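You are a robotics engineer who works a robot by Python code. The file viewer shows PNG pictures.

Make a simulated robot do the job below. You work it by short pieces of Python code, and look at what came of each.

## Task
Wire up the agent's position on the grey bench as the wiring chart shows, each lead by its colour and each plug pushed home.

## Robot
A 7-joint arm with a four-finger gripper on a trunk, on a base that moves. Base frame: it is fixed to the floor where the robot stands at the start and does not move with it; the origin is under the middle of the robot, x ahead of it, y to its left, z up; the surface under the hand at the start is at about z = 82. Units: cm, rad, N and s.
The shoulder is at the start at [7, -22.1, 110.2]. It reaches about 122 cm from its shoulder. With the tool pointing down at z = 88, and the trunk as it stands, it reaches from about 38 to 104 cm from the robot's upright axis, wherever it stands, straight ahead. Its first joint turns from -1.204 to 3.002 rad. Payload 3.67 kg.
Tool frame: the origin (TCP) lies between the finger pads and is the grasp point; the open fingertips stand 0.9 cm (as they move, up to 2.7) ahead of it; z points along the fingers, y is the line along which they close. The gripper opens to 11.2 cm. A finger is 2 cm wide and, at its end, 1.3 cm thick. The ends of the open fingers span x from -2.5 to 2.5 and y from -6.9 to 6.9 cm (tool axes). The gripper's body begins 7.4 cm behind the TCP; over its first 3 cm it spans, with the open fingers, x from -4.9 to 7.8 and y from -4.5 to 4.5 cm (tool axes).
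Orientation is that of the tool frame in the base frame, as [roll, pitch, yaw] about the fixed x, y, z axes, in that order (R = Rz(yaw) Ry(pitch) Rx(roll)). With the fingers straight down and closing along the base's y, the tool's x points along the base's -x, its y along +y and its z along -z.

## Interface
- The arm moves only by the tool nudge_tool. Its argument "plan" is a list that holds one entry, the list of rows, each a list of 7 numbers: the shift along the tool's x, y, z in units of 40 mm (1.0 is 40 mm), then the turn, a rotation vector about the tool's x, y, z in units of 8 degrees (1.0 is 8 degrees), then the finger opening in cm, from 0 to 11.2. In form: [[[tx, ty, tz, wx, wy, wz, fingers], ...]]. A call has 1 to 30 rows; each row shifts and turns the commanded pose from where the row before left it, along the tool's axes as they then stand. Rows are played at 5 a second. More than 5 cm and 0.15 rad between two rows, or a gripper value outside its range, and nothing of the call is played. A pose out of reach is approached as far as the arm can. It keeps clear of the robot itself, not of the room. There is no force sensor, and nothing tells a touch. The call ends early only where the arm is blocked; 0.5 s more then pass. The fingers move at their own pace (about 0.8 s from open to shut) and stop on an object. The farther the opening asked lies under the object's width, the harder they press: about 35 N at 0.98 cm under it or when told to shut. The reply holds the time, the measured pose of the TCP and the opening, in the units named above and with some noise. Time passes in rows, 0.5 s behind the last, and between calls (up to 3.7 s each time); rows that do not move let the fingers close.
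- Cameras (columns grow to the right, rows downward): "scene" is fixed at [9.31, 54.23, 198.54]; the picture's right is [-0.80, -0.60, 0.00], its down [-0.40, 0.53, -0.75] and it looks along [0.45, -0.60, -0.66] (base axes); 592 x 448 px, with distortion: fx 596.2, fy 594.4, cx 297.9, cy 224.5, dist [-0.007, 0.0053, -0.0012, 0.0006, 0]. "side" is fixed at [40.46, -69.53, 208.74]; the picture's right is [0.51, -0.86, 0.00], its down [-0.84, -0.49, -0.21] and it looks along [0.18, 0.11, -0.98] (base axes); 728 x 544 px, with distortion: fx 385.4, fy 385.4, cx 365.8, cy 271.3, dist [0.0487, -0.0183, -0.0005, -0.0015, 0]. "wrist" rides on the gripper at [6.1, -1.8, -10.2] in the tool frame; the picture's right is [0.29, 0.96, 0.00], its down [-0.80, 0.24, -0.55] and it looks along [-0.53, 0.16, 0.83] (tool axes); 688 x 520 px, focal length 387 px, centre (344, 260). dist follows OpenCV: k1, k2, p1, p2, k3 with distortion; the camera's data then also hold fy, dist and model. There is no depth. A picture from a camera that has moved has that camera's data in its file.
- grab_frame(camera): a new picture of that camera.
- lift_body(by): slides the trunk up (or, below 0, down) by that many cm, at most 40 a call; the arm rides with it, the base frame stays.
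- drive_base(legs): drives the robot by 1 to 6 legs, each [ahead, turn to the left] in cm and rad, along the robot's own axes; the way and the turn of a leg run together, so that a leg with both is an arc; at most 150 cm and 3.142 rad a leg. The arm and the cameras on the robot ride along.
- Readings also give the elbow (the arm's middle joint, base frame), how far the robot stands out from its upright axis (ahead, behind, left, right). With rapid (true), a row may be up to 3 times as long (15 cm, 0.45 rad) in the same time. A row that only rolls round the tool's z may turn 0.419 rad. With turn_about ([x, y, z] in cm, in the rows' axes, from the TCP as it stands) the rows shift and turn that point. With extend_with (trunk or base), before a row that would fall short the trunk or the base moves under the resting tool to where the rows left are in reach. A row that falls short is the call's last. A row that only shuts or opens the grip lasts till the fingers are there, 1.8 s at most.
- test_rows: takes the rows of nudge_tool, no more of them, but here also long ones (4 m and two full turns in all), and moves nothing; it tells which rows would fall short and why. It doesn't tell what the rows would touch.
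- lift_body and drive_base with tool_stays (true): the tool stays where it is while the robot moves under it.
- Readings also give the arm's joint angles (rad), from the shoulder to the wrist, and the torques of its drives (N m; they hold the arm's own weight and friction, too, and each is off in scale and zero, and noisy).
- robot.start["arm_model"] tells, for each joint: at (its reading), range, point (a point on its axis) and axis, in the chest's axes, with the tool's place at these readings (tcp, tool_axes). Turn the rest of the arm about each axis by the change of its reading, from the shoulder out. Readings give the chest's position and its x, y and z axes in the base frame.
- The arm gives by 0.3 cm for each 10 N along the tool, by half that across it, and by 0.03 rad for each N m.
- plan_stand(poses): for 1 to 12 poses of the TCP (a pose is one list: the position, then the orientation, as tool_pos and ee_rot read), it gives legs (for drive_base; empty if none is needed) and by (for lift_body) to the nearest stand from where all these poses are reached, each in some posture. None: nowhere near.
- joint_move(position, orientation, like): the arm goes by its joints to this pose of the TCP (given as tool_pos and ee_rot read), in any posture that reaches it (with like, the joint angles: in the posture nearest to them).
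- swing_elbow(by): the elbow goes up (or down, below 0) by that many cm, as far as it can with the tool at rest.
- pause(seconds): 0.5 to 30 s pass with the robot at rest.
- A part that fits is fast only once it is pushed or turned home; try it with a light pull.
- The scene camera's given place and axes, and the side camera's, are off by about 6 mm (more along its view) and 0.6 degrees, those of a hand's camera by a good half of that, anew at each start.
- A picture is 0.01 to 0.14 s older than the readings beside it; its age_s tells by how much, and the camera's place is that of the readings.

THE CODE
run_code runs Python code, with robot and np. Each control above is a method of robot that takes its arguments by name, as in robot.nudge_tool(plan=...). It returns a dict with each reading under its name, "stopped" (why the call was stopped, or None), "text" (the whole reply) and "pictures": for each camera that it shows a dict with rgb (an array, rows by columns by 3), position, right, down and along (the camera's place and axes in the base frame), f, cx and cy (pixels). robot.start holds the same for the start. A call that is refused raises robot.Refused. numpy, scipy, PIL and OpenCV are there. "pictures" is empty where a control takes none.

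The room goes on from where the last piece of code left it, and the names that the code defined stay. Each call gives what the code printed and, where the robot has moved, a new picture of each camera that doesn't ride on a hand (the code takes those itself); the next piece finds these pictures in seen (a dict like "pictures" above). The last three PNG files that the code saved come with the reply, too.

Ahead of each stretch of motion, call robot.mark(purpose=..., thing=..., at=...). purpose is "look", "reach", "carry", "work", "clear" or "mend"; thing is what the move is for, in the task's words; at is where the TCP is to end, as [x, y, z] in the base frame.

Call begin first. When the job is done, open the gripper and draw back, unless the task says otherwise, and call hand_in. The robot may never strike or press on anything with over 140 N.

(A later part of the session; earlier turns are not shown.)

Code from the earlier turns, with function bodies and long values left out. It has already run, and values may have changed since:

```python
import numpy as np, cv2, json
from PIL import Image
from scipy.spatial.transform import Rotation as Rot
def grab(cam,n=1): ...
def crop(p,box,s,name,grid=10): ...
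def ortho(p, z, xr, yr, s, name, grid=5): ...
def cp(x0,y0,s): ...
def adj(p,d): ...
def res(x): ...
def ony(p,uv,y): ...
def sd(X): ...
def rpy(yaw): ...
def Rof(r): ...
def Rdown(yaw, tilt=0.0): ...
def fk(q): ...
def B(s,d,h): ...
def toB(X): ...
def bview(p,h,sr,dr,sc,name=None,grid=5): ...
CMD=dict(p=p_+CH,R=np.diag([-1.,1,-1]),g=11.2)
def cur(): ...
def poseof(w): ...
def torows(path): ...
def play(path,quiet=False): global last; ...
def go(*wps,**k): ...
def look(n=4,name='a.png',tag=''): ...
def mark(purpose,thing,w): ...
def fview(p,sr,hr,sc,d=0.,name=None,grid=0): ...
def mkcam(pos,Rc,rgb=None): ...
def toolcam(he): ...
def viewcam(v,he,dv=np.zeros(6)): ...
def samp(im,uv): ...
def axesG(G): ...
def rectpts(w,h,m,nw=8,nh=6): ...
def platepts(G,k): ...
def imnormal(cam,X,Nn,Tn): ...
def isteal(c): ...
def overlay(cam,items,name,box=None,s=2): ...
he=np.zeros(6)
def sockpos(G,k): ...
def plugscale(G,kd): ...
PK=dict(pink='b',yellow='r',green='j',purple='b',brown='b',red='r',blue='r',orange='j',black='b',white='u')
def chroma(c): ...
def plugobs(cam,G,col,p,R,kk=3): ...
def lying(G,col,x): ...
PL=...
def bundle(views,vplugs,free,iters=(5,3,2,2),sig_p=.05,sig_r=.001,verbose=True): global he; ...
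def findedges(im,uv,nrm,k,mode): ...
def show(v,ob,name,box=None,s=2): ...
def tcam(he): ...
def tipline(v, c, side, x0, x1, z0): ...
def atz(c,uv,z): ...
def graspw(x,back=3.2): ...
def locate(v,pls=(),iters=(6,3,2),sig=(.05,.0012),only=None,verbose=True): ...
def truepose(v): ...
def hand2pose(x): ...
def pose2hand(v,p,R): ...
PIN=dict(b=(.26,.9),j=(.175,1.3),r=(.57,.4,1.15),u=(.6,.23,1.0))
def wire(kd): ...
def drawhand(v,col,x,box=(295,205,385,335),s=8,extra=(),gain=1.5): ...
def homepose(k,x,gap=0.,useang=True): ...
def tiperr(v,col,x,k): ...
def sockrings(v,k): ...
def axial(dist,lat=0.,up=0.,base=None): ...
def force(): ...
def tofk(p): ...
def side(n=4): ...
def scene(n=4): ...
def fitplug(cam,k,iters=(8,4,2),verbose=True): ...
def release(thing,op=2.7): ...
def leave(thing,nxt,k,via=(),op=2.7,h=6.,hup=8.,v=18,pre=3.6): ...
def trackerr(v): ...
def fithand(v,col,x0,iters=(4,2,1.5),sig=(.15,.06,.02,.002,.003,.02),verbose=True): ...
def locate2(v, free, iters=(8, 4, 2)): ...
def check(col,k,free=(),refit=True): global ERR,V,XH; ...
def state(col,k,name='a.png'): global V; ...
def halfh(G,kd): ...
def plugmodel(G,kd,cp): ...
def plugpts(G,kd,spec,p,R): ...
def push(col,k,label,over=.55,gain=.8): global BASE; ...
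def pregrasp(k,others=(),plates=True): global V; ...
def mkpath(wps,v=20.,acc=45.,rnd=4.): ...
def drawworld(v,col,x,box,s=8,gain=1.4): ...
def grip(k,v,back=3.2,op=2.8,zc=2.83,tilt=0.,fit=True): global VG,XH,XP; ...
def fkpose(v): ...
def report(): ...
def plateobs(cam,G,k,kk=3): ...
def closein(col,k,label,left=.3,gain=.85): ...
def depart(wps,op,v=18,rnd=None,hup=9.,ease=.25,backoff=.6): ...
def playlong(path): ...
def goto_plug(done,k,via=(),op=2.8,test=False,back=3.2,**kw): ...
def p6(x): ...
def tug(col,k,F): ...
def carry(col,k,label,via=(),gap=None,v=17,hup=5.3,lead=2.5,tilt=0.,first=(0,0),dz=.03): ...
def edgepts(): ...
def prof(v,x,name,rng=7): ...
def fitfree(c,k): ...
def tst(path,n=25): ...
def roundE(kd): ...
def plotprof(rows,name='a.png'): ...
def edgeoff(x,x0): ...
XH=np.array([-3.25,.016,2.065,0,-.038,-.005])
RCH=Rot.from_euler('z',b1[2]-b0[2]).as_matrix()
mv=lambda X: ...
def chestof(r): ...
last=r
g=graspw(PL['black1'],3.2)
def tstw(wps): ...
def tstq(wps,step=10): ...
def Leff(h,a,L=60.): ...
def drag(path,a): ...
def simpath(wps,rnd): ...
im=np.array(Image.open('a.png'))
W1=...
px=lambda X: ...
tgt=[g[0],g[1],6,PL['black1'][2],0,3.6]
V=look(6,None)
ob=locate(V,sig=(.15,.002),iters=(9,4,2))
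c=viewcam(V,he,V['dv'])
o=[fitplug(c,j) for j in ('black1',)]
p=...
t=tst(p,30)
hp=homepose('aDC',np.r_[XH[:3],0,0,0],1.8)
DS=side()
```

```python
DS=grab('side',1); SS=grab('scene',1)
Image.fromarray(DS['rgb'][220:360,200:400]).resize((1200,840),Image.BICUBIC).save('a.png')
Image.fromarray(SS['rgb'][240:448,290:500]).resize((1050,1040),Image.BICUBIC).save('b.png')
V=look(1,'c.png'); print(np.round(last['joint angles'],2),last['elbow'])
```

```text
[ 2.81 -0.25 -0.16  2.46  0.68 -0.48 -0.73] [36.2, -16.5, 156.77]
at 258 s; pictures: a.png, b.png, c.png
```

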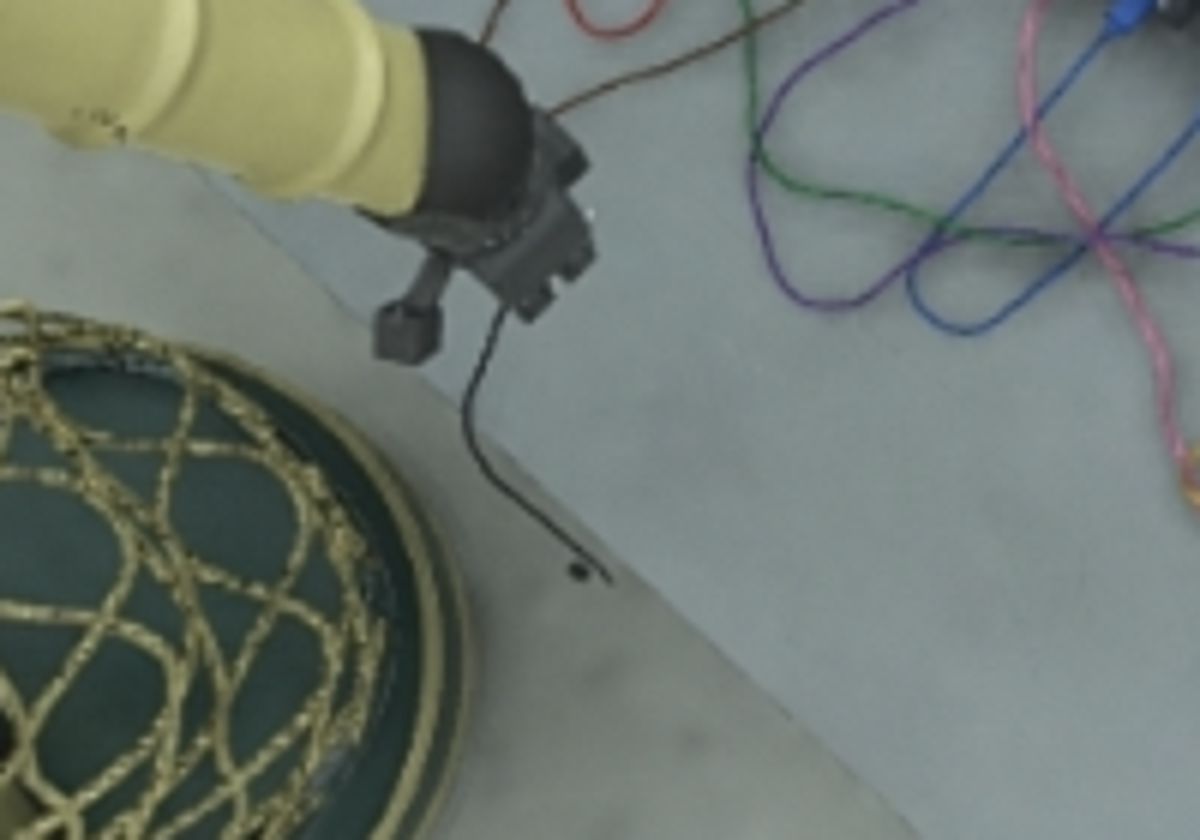

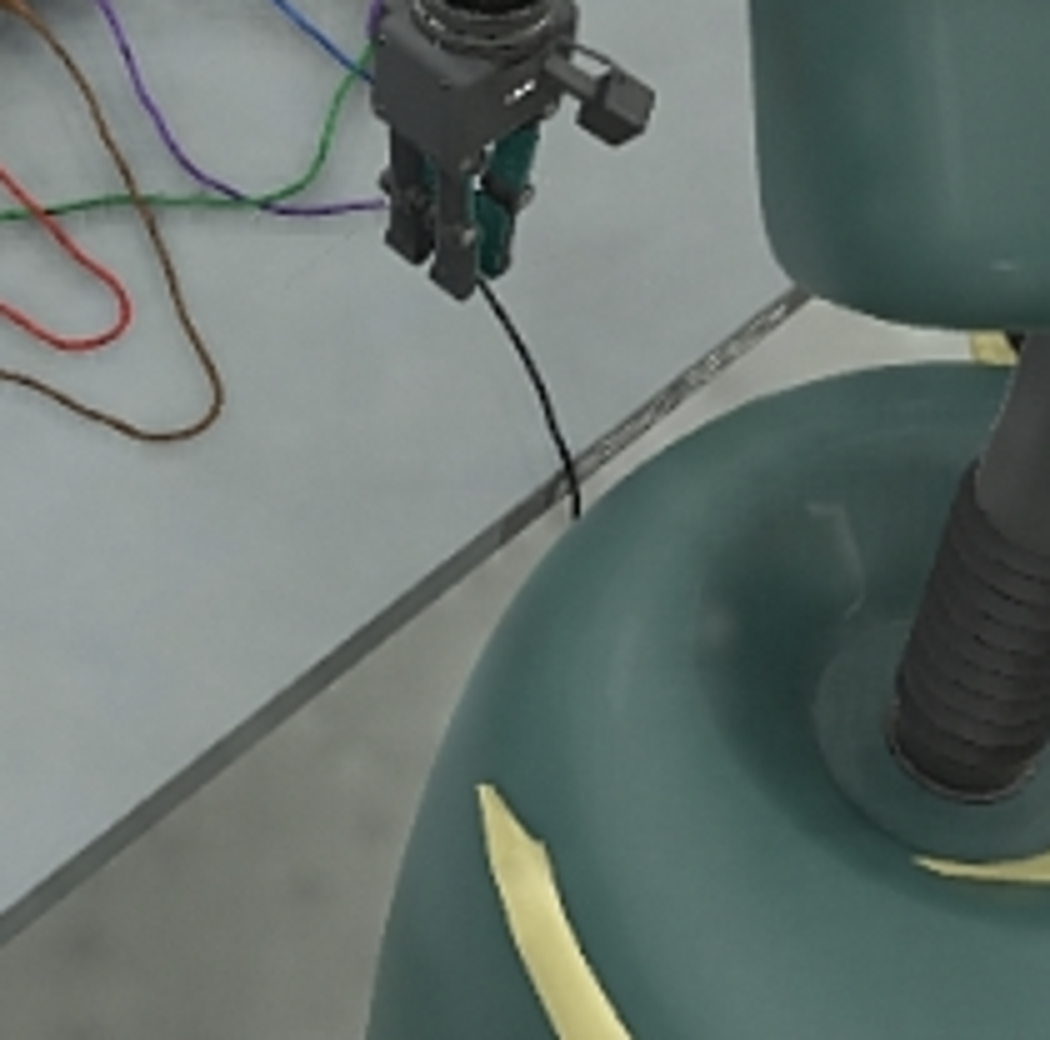

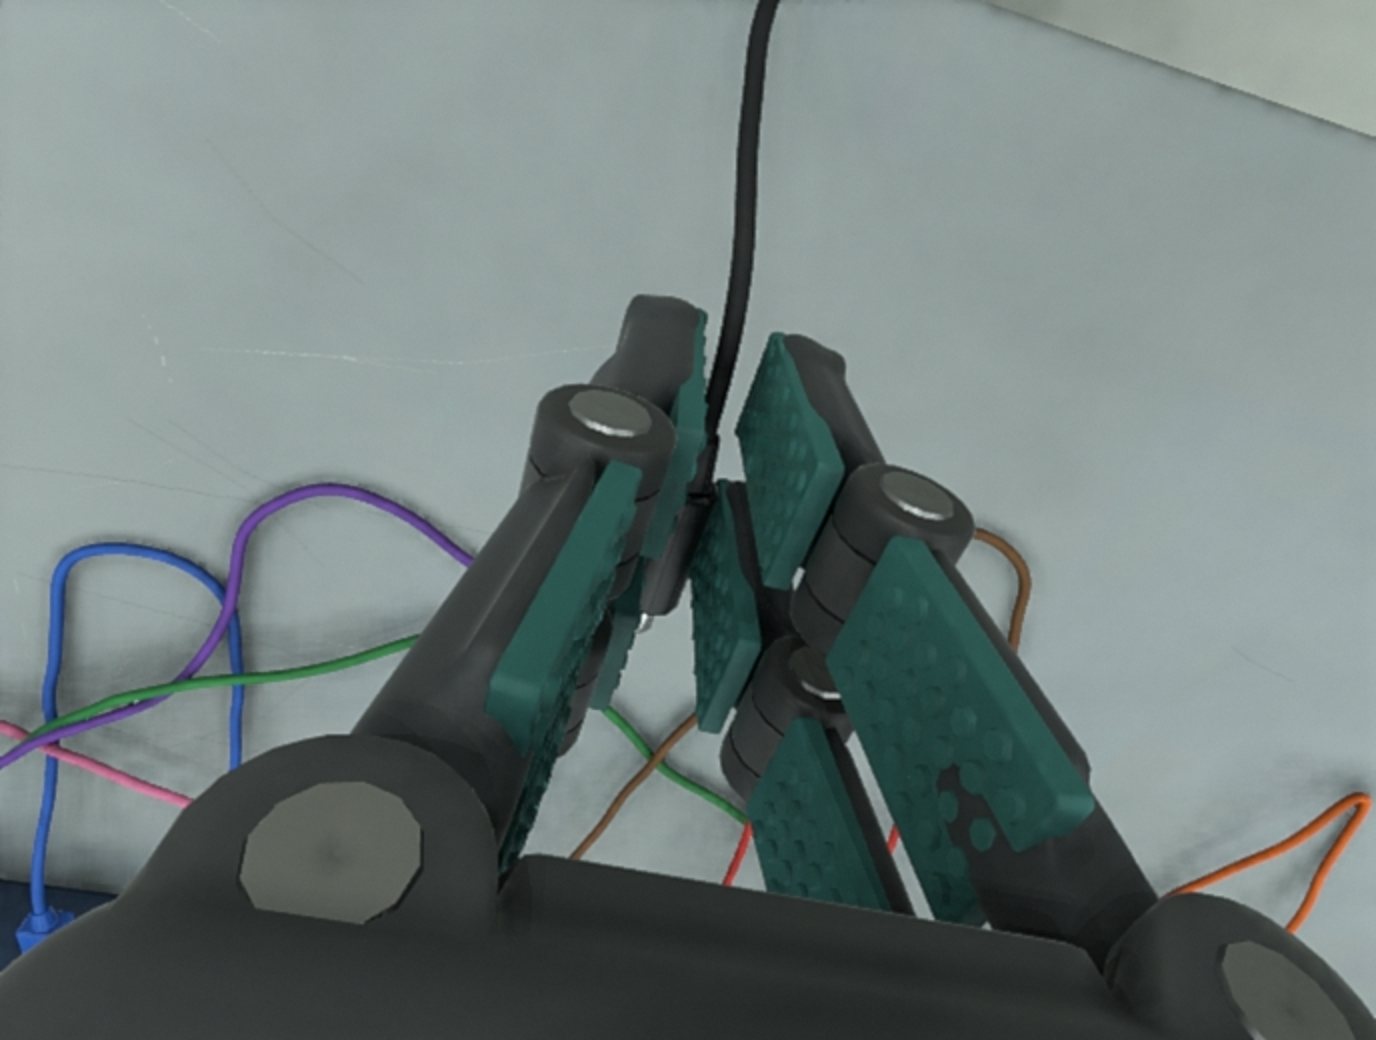

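```python
w=[-20,12,47,0,0,0]
p=mkpath([[2,19,22,0,0,0],w],v=15,acc=18,rnd=10)
t=tst(np.vstack([p,[-15.5,12,10,0,0,0],[-15.5,3.5,5.1,0,0,0]]),30); print(len(p),t); assert 'every row' in t
mark('mend','black lead, free plug back onto the bench',w)
playlong(p)
DS=grab('side',1); SS=grab('scene',1)
Image.fromarray(DS['rgb'][120:340,140:400]).resize((1170,990),Image.BICUBIC).save('a.png')
Image.fromarray(SS['rgb'][100:448,40:440]).resize((1200,1044),Image.BICUBIC).save('b.png')
```

```text
27 every row is in reach
t 268.6 stopped None cmd [-20.  12.  47.   0.  -0.   0.] w 1.27 
  read-cmd [ 0.28 -0.3  -0.07] fk-cmd [ 0.35 -0.42 -0.02] rot [0.0011 0.0004 0.0003] lean [0.0001, -0.0002] tq [33.23, 18.87, 4.5, -15.43, 0.06, -0.03, 0.15]
at 269 s; pictures: scene, side, a.png, b.png
```

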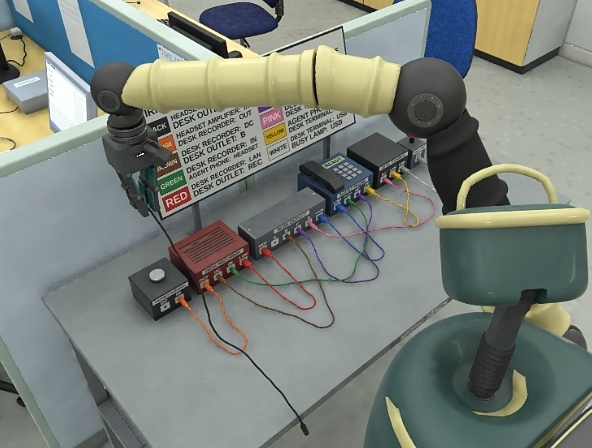

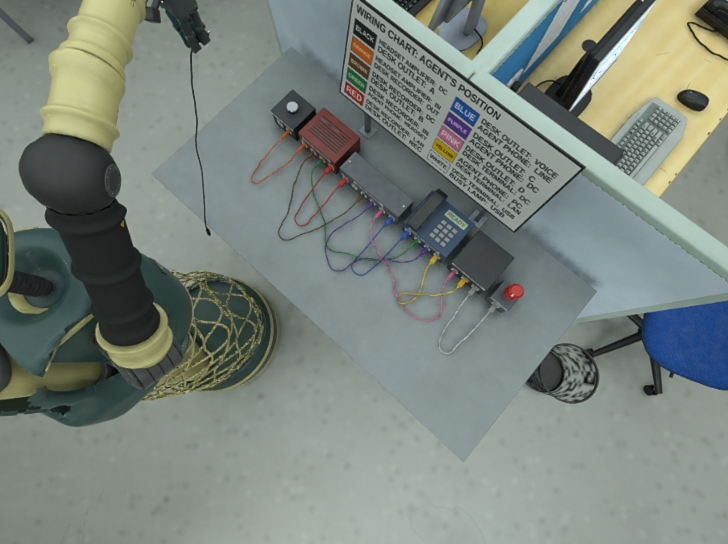

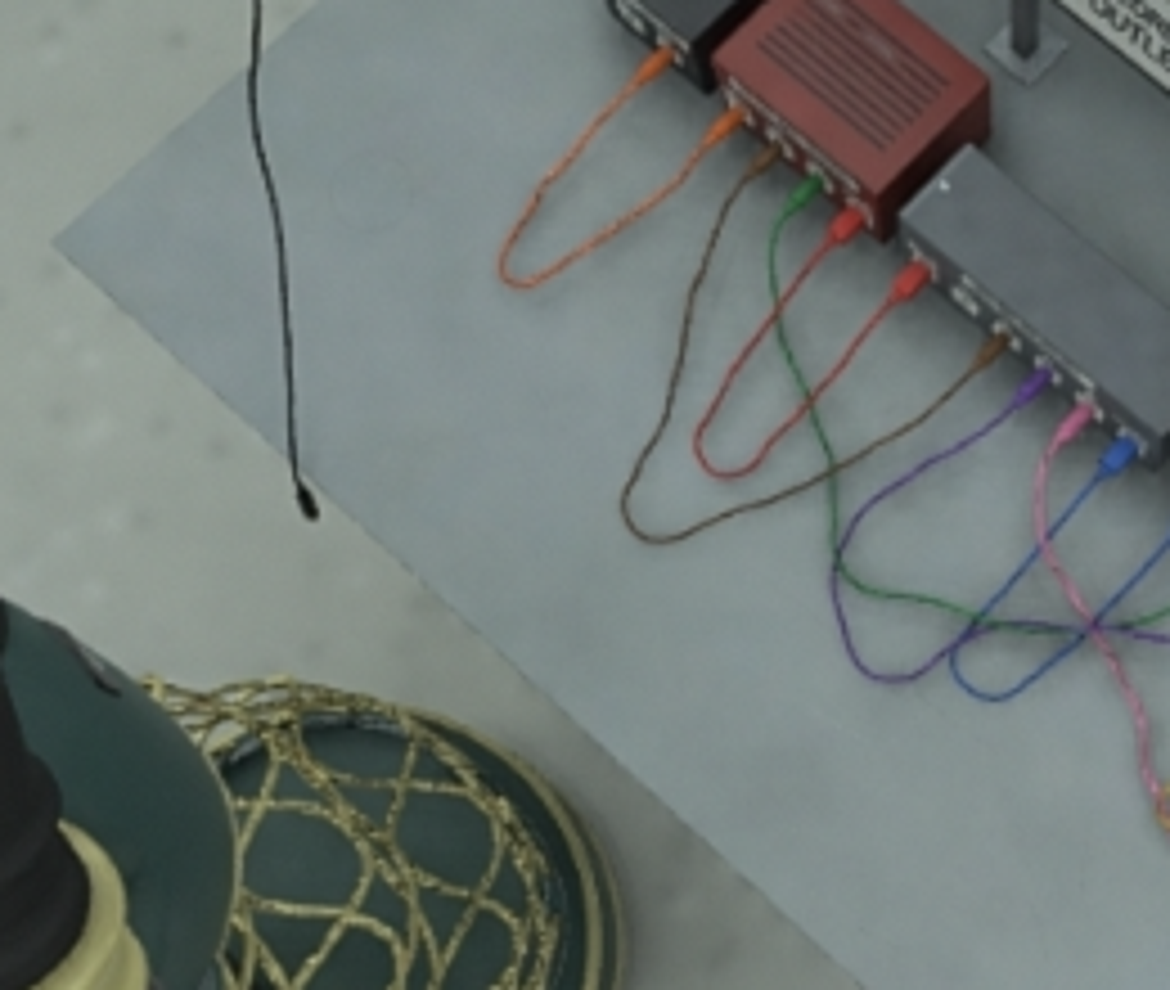

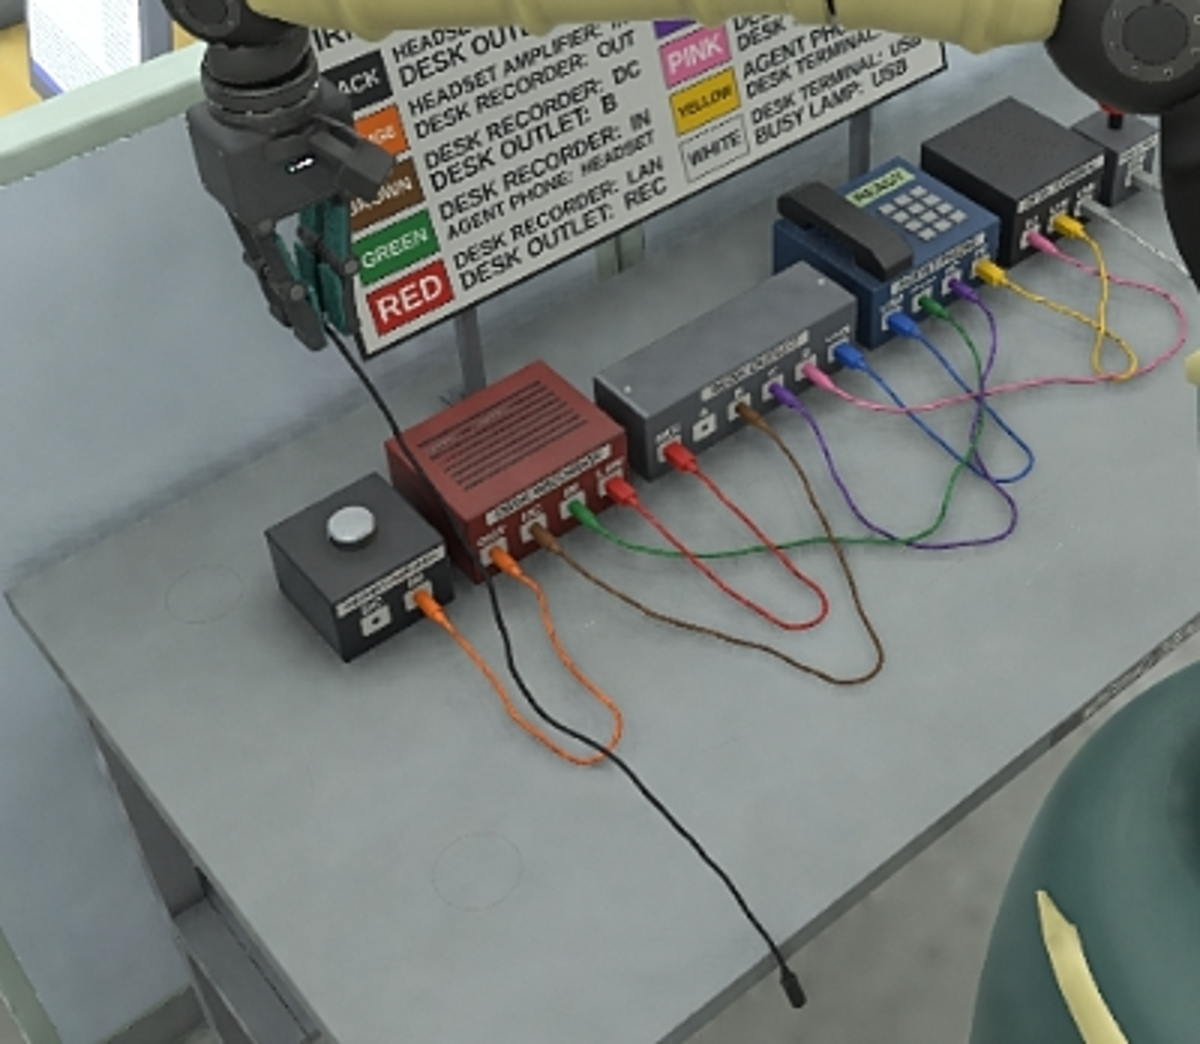

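```python
w=[-24,10,55,0,0,0]
p=mkpath([w],v=6,acc=12)
t=tst(np.vstack([p[[2,-1]],[-10,11,48,0,0,0],[5,12,40,0,0,0],[19.7,13,26,0,0,0],[19.7,12,10,0,0,0],[19.7,3.5,5.1,0,0,0]]),30); print(len(p),t); assert 'every row' in t
mark('mend','black lead, free plug back onto the bench',w)
playlong(p)
DS=side(); bview(DS,.55,(-42,30),(-5,50),16,'a.png',5); SS=scene()
Image.fromarray(SS['rgb'][100:448,40:440]).resize((1200,1044),Image.BICUBIC).save('b.png')
```

```text
11 every row is in reach
t 272.6 stopped None cmd [-24.  10.  55.   0.  -0.   0.] w 1.27 
  read-cmd [ 0.03 -0.29 -0.1 ] fk-cmd [ 0.22 -0.35  0.06] rot [ 0.0014 -0.0004  0.0022] lean [0.0002, -0.0001] tq [36.31, 16.86, 7.96, -15.55, -0.01, 0.18, 0.03]
at 273 s; pictures: scene, side, a.png, b.png
```

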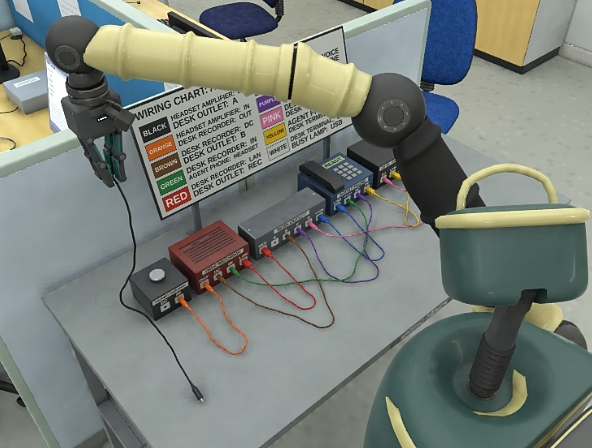

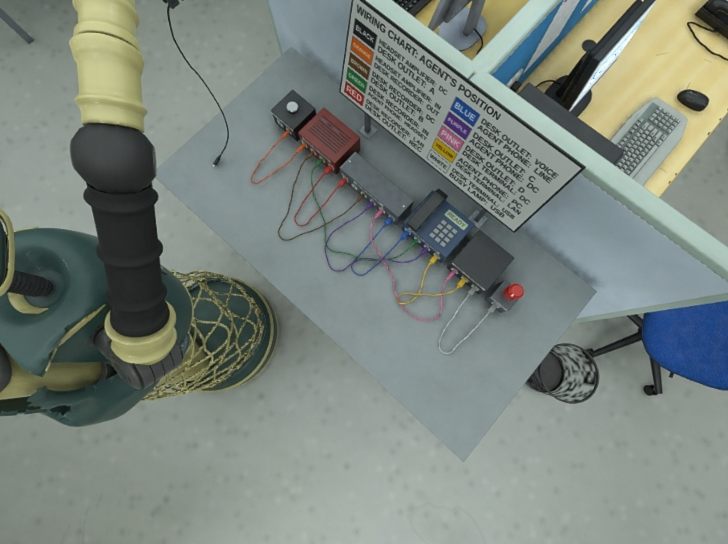

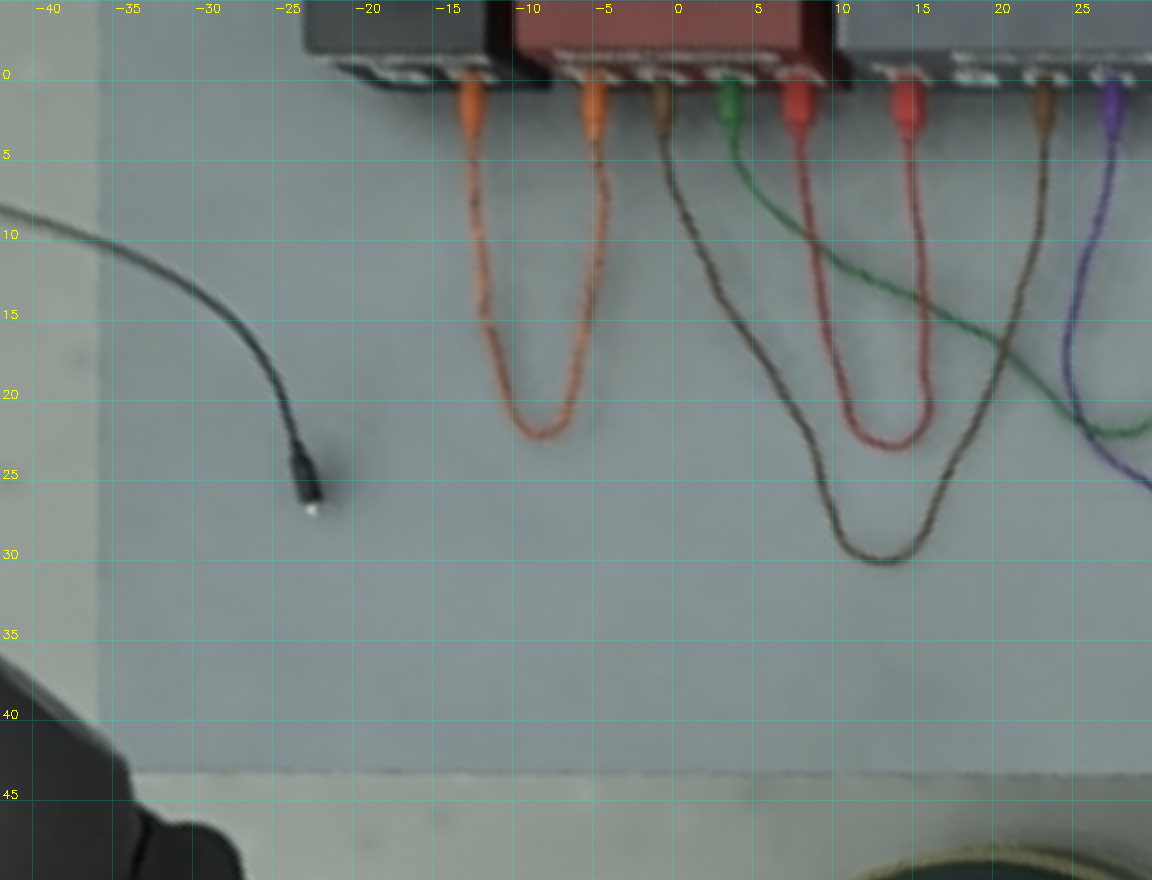

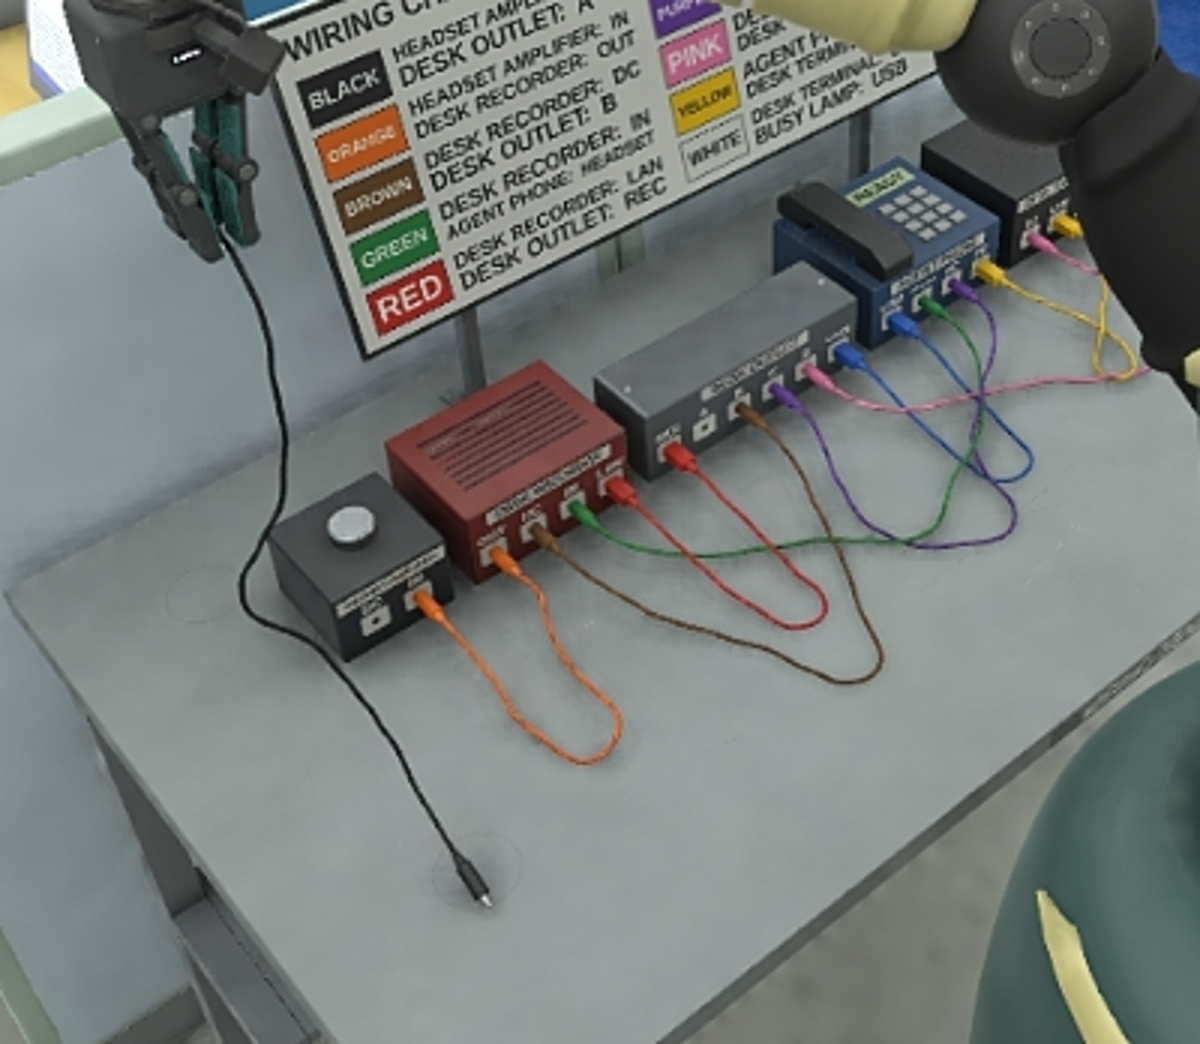

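```python
hp=homepose('oA',np.r_[XH[:3],0,0,0],1.9); hp[2]+=.1; hp[1]+=.15
p=mkpath([[-9,14,50,0,0,0],[6,16,37,0,0,0],[19,16,21,0,0,0],[19.7,13,8.5,0,0,0],hp+[0,2.5,0,0,0,0],hp],v=18,acc=25,rnd=[8,8,8,4,2])
t=tst(p,30); print(len(p),t); assert 'every row' in t
mark('carry','black lead plug to desk outlet A',hp)
playlong(p)
V=look(6,None); ob=locate(V,sig=(.15,.002),iters=(9,4,2)); ERR=tiperr(V,'black',XH,'oA'); print(force())
show(V,ob,'a.png'); Image.fromarray(drawhand(V,'black',XH,box=(275,215,380,375),s=6,extra=sockrings(V,'oA'),gain=2)).save('b.png')
SS=scene(); bview(SS,.55,(-42,30),(-5,50),16,'c.png',5)
```

```text
26 every row is in reach
t 279.1 stopped None cmd [19.67  5.97  5.23 -0.22 -0.    0.  ] w 1.27 
  read-cmd [ 0.05 -0.35 -0.07] fk-cmd [ 0.19 -0.18 -0.09] rot [0.0001 0.0072 0.0061] lean [0.0, -0.0004] tq [43.35, -6.51, 14.32, -8.9, -0.23, -0.07, -0.13]
locate dv(s,d,h) [-0.025 -0.025  0.012] [0.0001 0.0001 0.0048] rms px 0.2 [('rDC', 12), ('rIN', 22), ('oA', 17), ('oB', 10), ('oC', 20), ('oD', 10)]
tip: right 0.176 up -0.013 | shoulder gap 1.857 | roll -0.00 pitch(down) 0.53 yaw(left) -0.28
[-0.1  1.6]
at 279 s; pictures: scene, side, a.png, b.png, c.png
```

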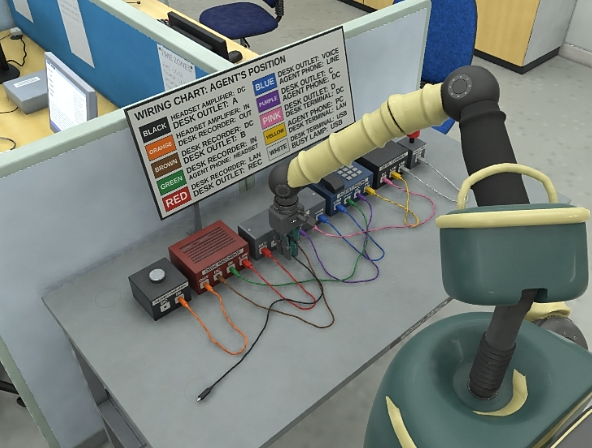

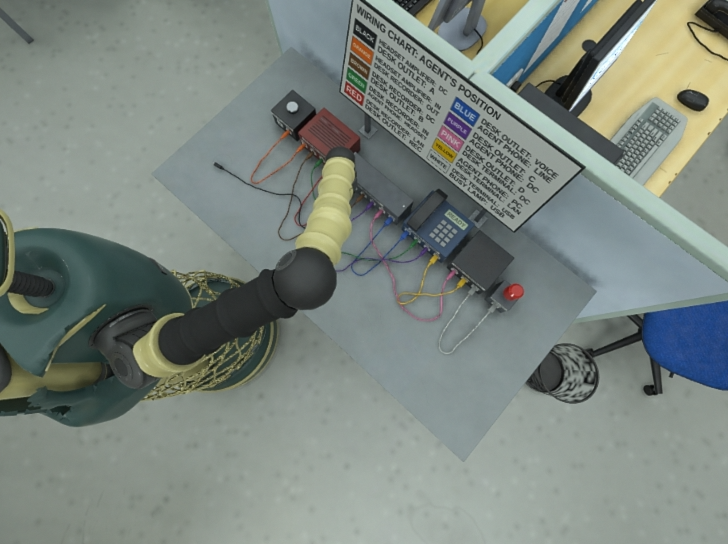

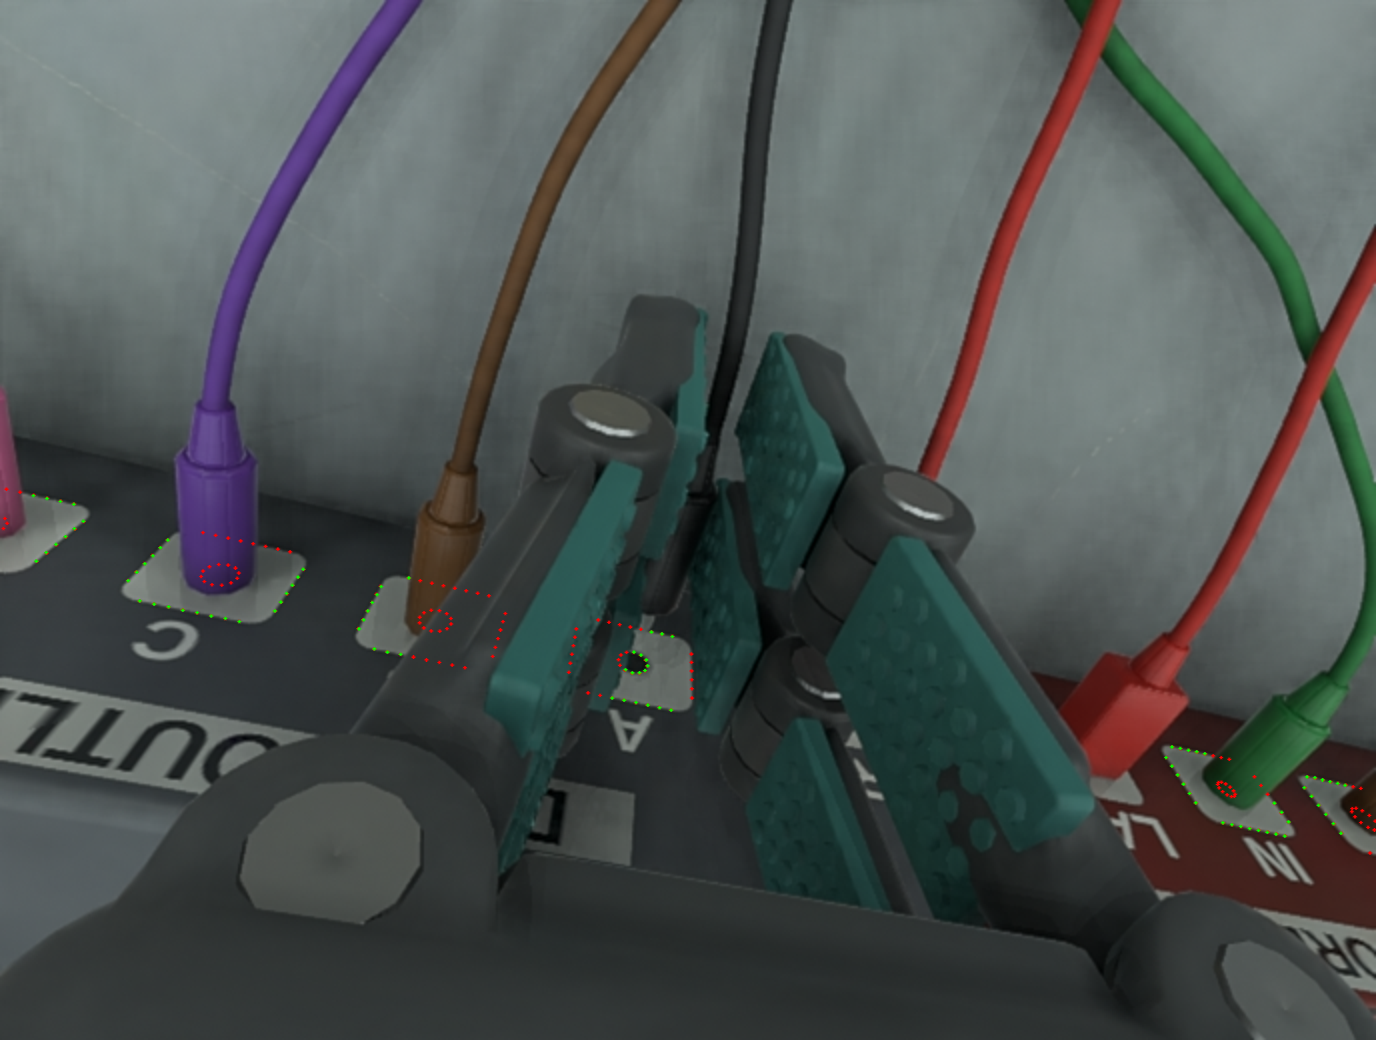

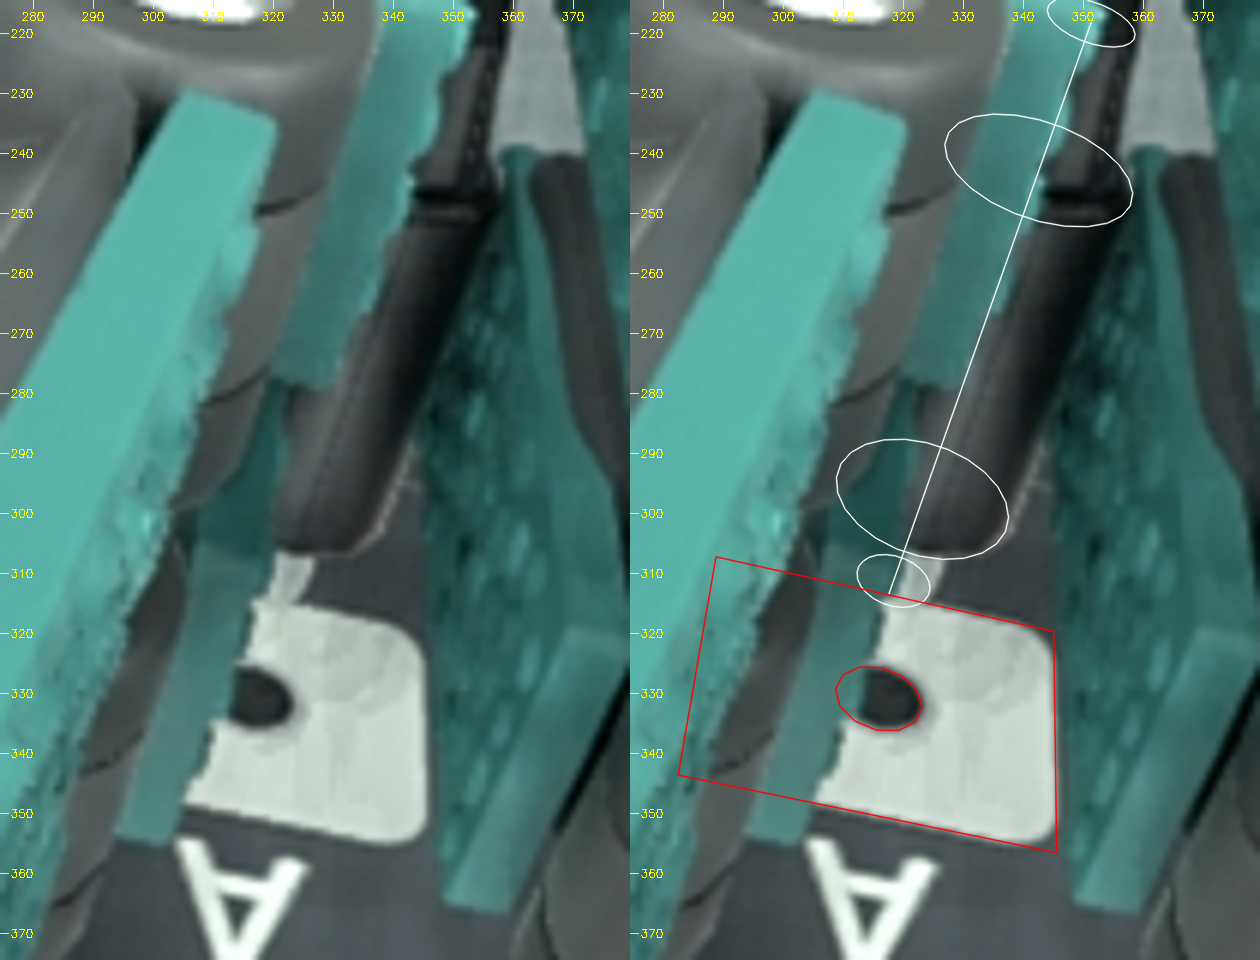

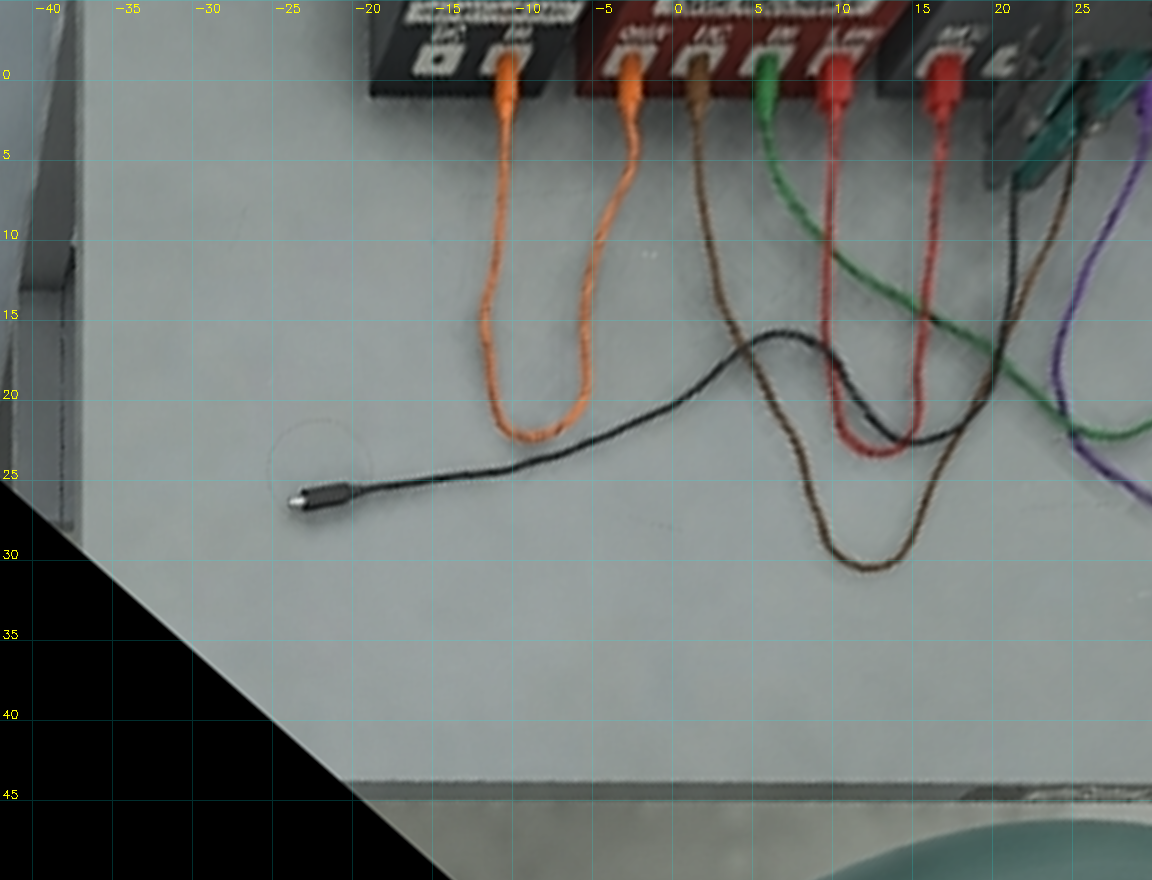

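```python
XH=np.array([-3.25,.01,2.185,0,.004,-.001]); ERR=tiperr(V,'black',XH,'oA')
RCH=Rot.from_euler('z',.002).as_matrix()@RCH if False else RCH
def check2(col,k):
    global V,ERR
    V=look(6,None); V['dv']=np.array([0,0,0,0,0,.003]); ob=locate(V,sig=(.12,.0025)); ERR=tiperr(V,col,XH,k); print('force',force())
    Image.fromarray(drawhand(V,col,XH,box=(275,215,380,375),s=6,extra=sockrings(V,k),gain=2)).save('c.png')
def closein2(col,k,label,left=.3,gain=.85):
    e,ang=ERR; pin=PIN[PK[col]][-1]; w=axial(e[1]-pin-left,-e[0]*gain,-e[2]*gain)
    mark('work','%s lead plug into %s'%(col,label),axial(e[1]-.02,-e[0],-e[2]))
    go(w,v=2.5,acc=10); check2(col,k)
closein2('black','oA','desk outlet A')
if abs(ERR[0][0])<.12 and abs(ERR[0][2])<.12:
    e,F=push('black','oA','desk outlet A',over=.62,gain=.85)
    if abs(e[1])<.13 and F[0]>9: tug('black','oA',F)
SS=scene(); PL['black2']=[-22.9,26.1,99]; fitplug(SS,'black2',(3,2,1.5));
```

```text
tip: right 0.148 up -0.004 | shoulder gap 1.899 | roll -0.00 pitch(down) 0.65 yaw(left) -0.13
t 280.0 stopped None cmd [19.55  5.27  5.24 -0.22 -0.    0.  ] w 1.27 
  read-cmd [ 0.15 -0.41 -0.2 ] fk-cmd [ 0.35 -0.34 -0.04] rot [0.0001 0.0054 0.0056] lean [0.0003, -0.0005] tq [45.07, -5.97, 14.3, -9.12, -0.2, 0.17, 0.13]
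locate dv(s,d,h) [-0.135 -0.043 -0.037] [0.0005 0.0011 0.0052] rms px 0.18 [('rDC', 12), ('rIN', 22), ('rLAN', 11), ('oA', 8), ('oB', 11), ('oC', 23), ('oD', 10)]
tip: right 0.061 up 0.006 | shoulder gap 1.019 | roll 0.01 pitch(down) 0.61 yaw(left) -0.08
force [0.2 0.7]
t 281.3 stopped None cmd [19.51  3.63  5.23 -0.22 -0.    0.  ] w 1.27 
  read-cmd [ 0.11  0.19 -0.17] fk-cmd [ 0.3   0.18 -0.16] rot [-0.001   0.0106  0.0046] lean [-0.0011, -0.0002] tq [45.97, -5.29, 15.92, -17.8, -2.09, 3.28, 0.15]
tip: right -0.015 up 0.005 | shoulder gap 0.013 | roll 0.04 pitch(down) 0.86 yaw(left) -0.08
force [15.7 -3.6]
t 282.0 stopped None cmd [19.5   4.48  5.23 -0.22 -0.    0.  ] w 1.27 
  read-cmd [ 0.12 -0.62 -0.22] fk-cmd [ 0.33 -0.53  0.1 ] rot [-0.0028 -0.008   0.0065] lean [0.0006, -0.0004] tq [42.52, -5.46, 12.39, -4.29, 0.75, -1.25, -0.04]
tip: right -0.015 up 0.022 | shoulder gap 0.017 | roll 0.03 pitch(down) -0.15 yaw(left) -0.14
force [-7.2  2.5]
black2 [-22.95  26.17 100.22] was [-22.9  26.1  99. ] n 40 rms px 0.16
at 282 s; pictures: scene, side, c.png, a.png, b.png
```

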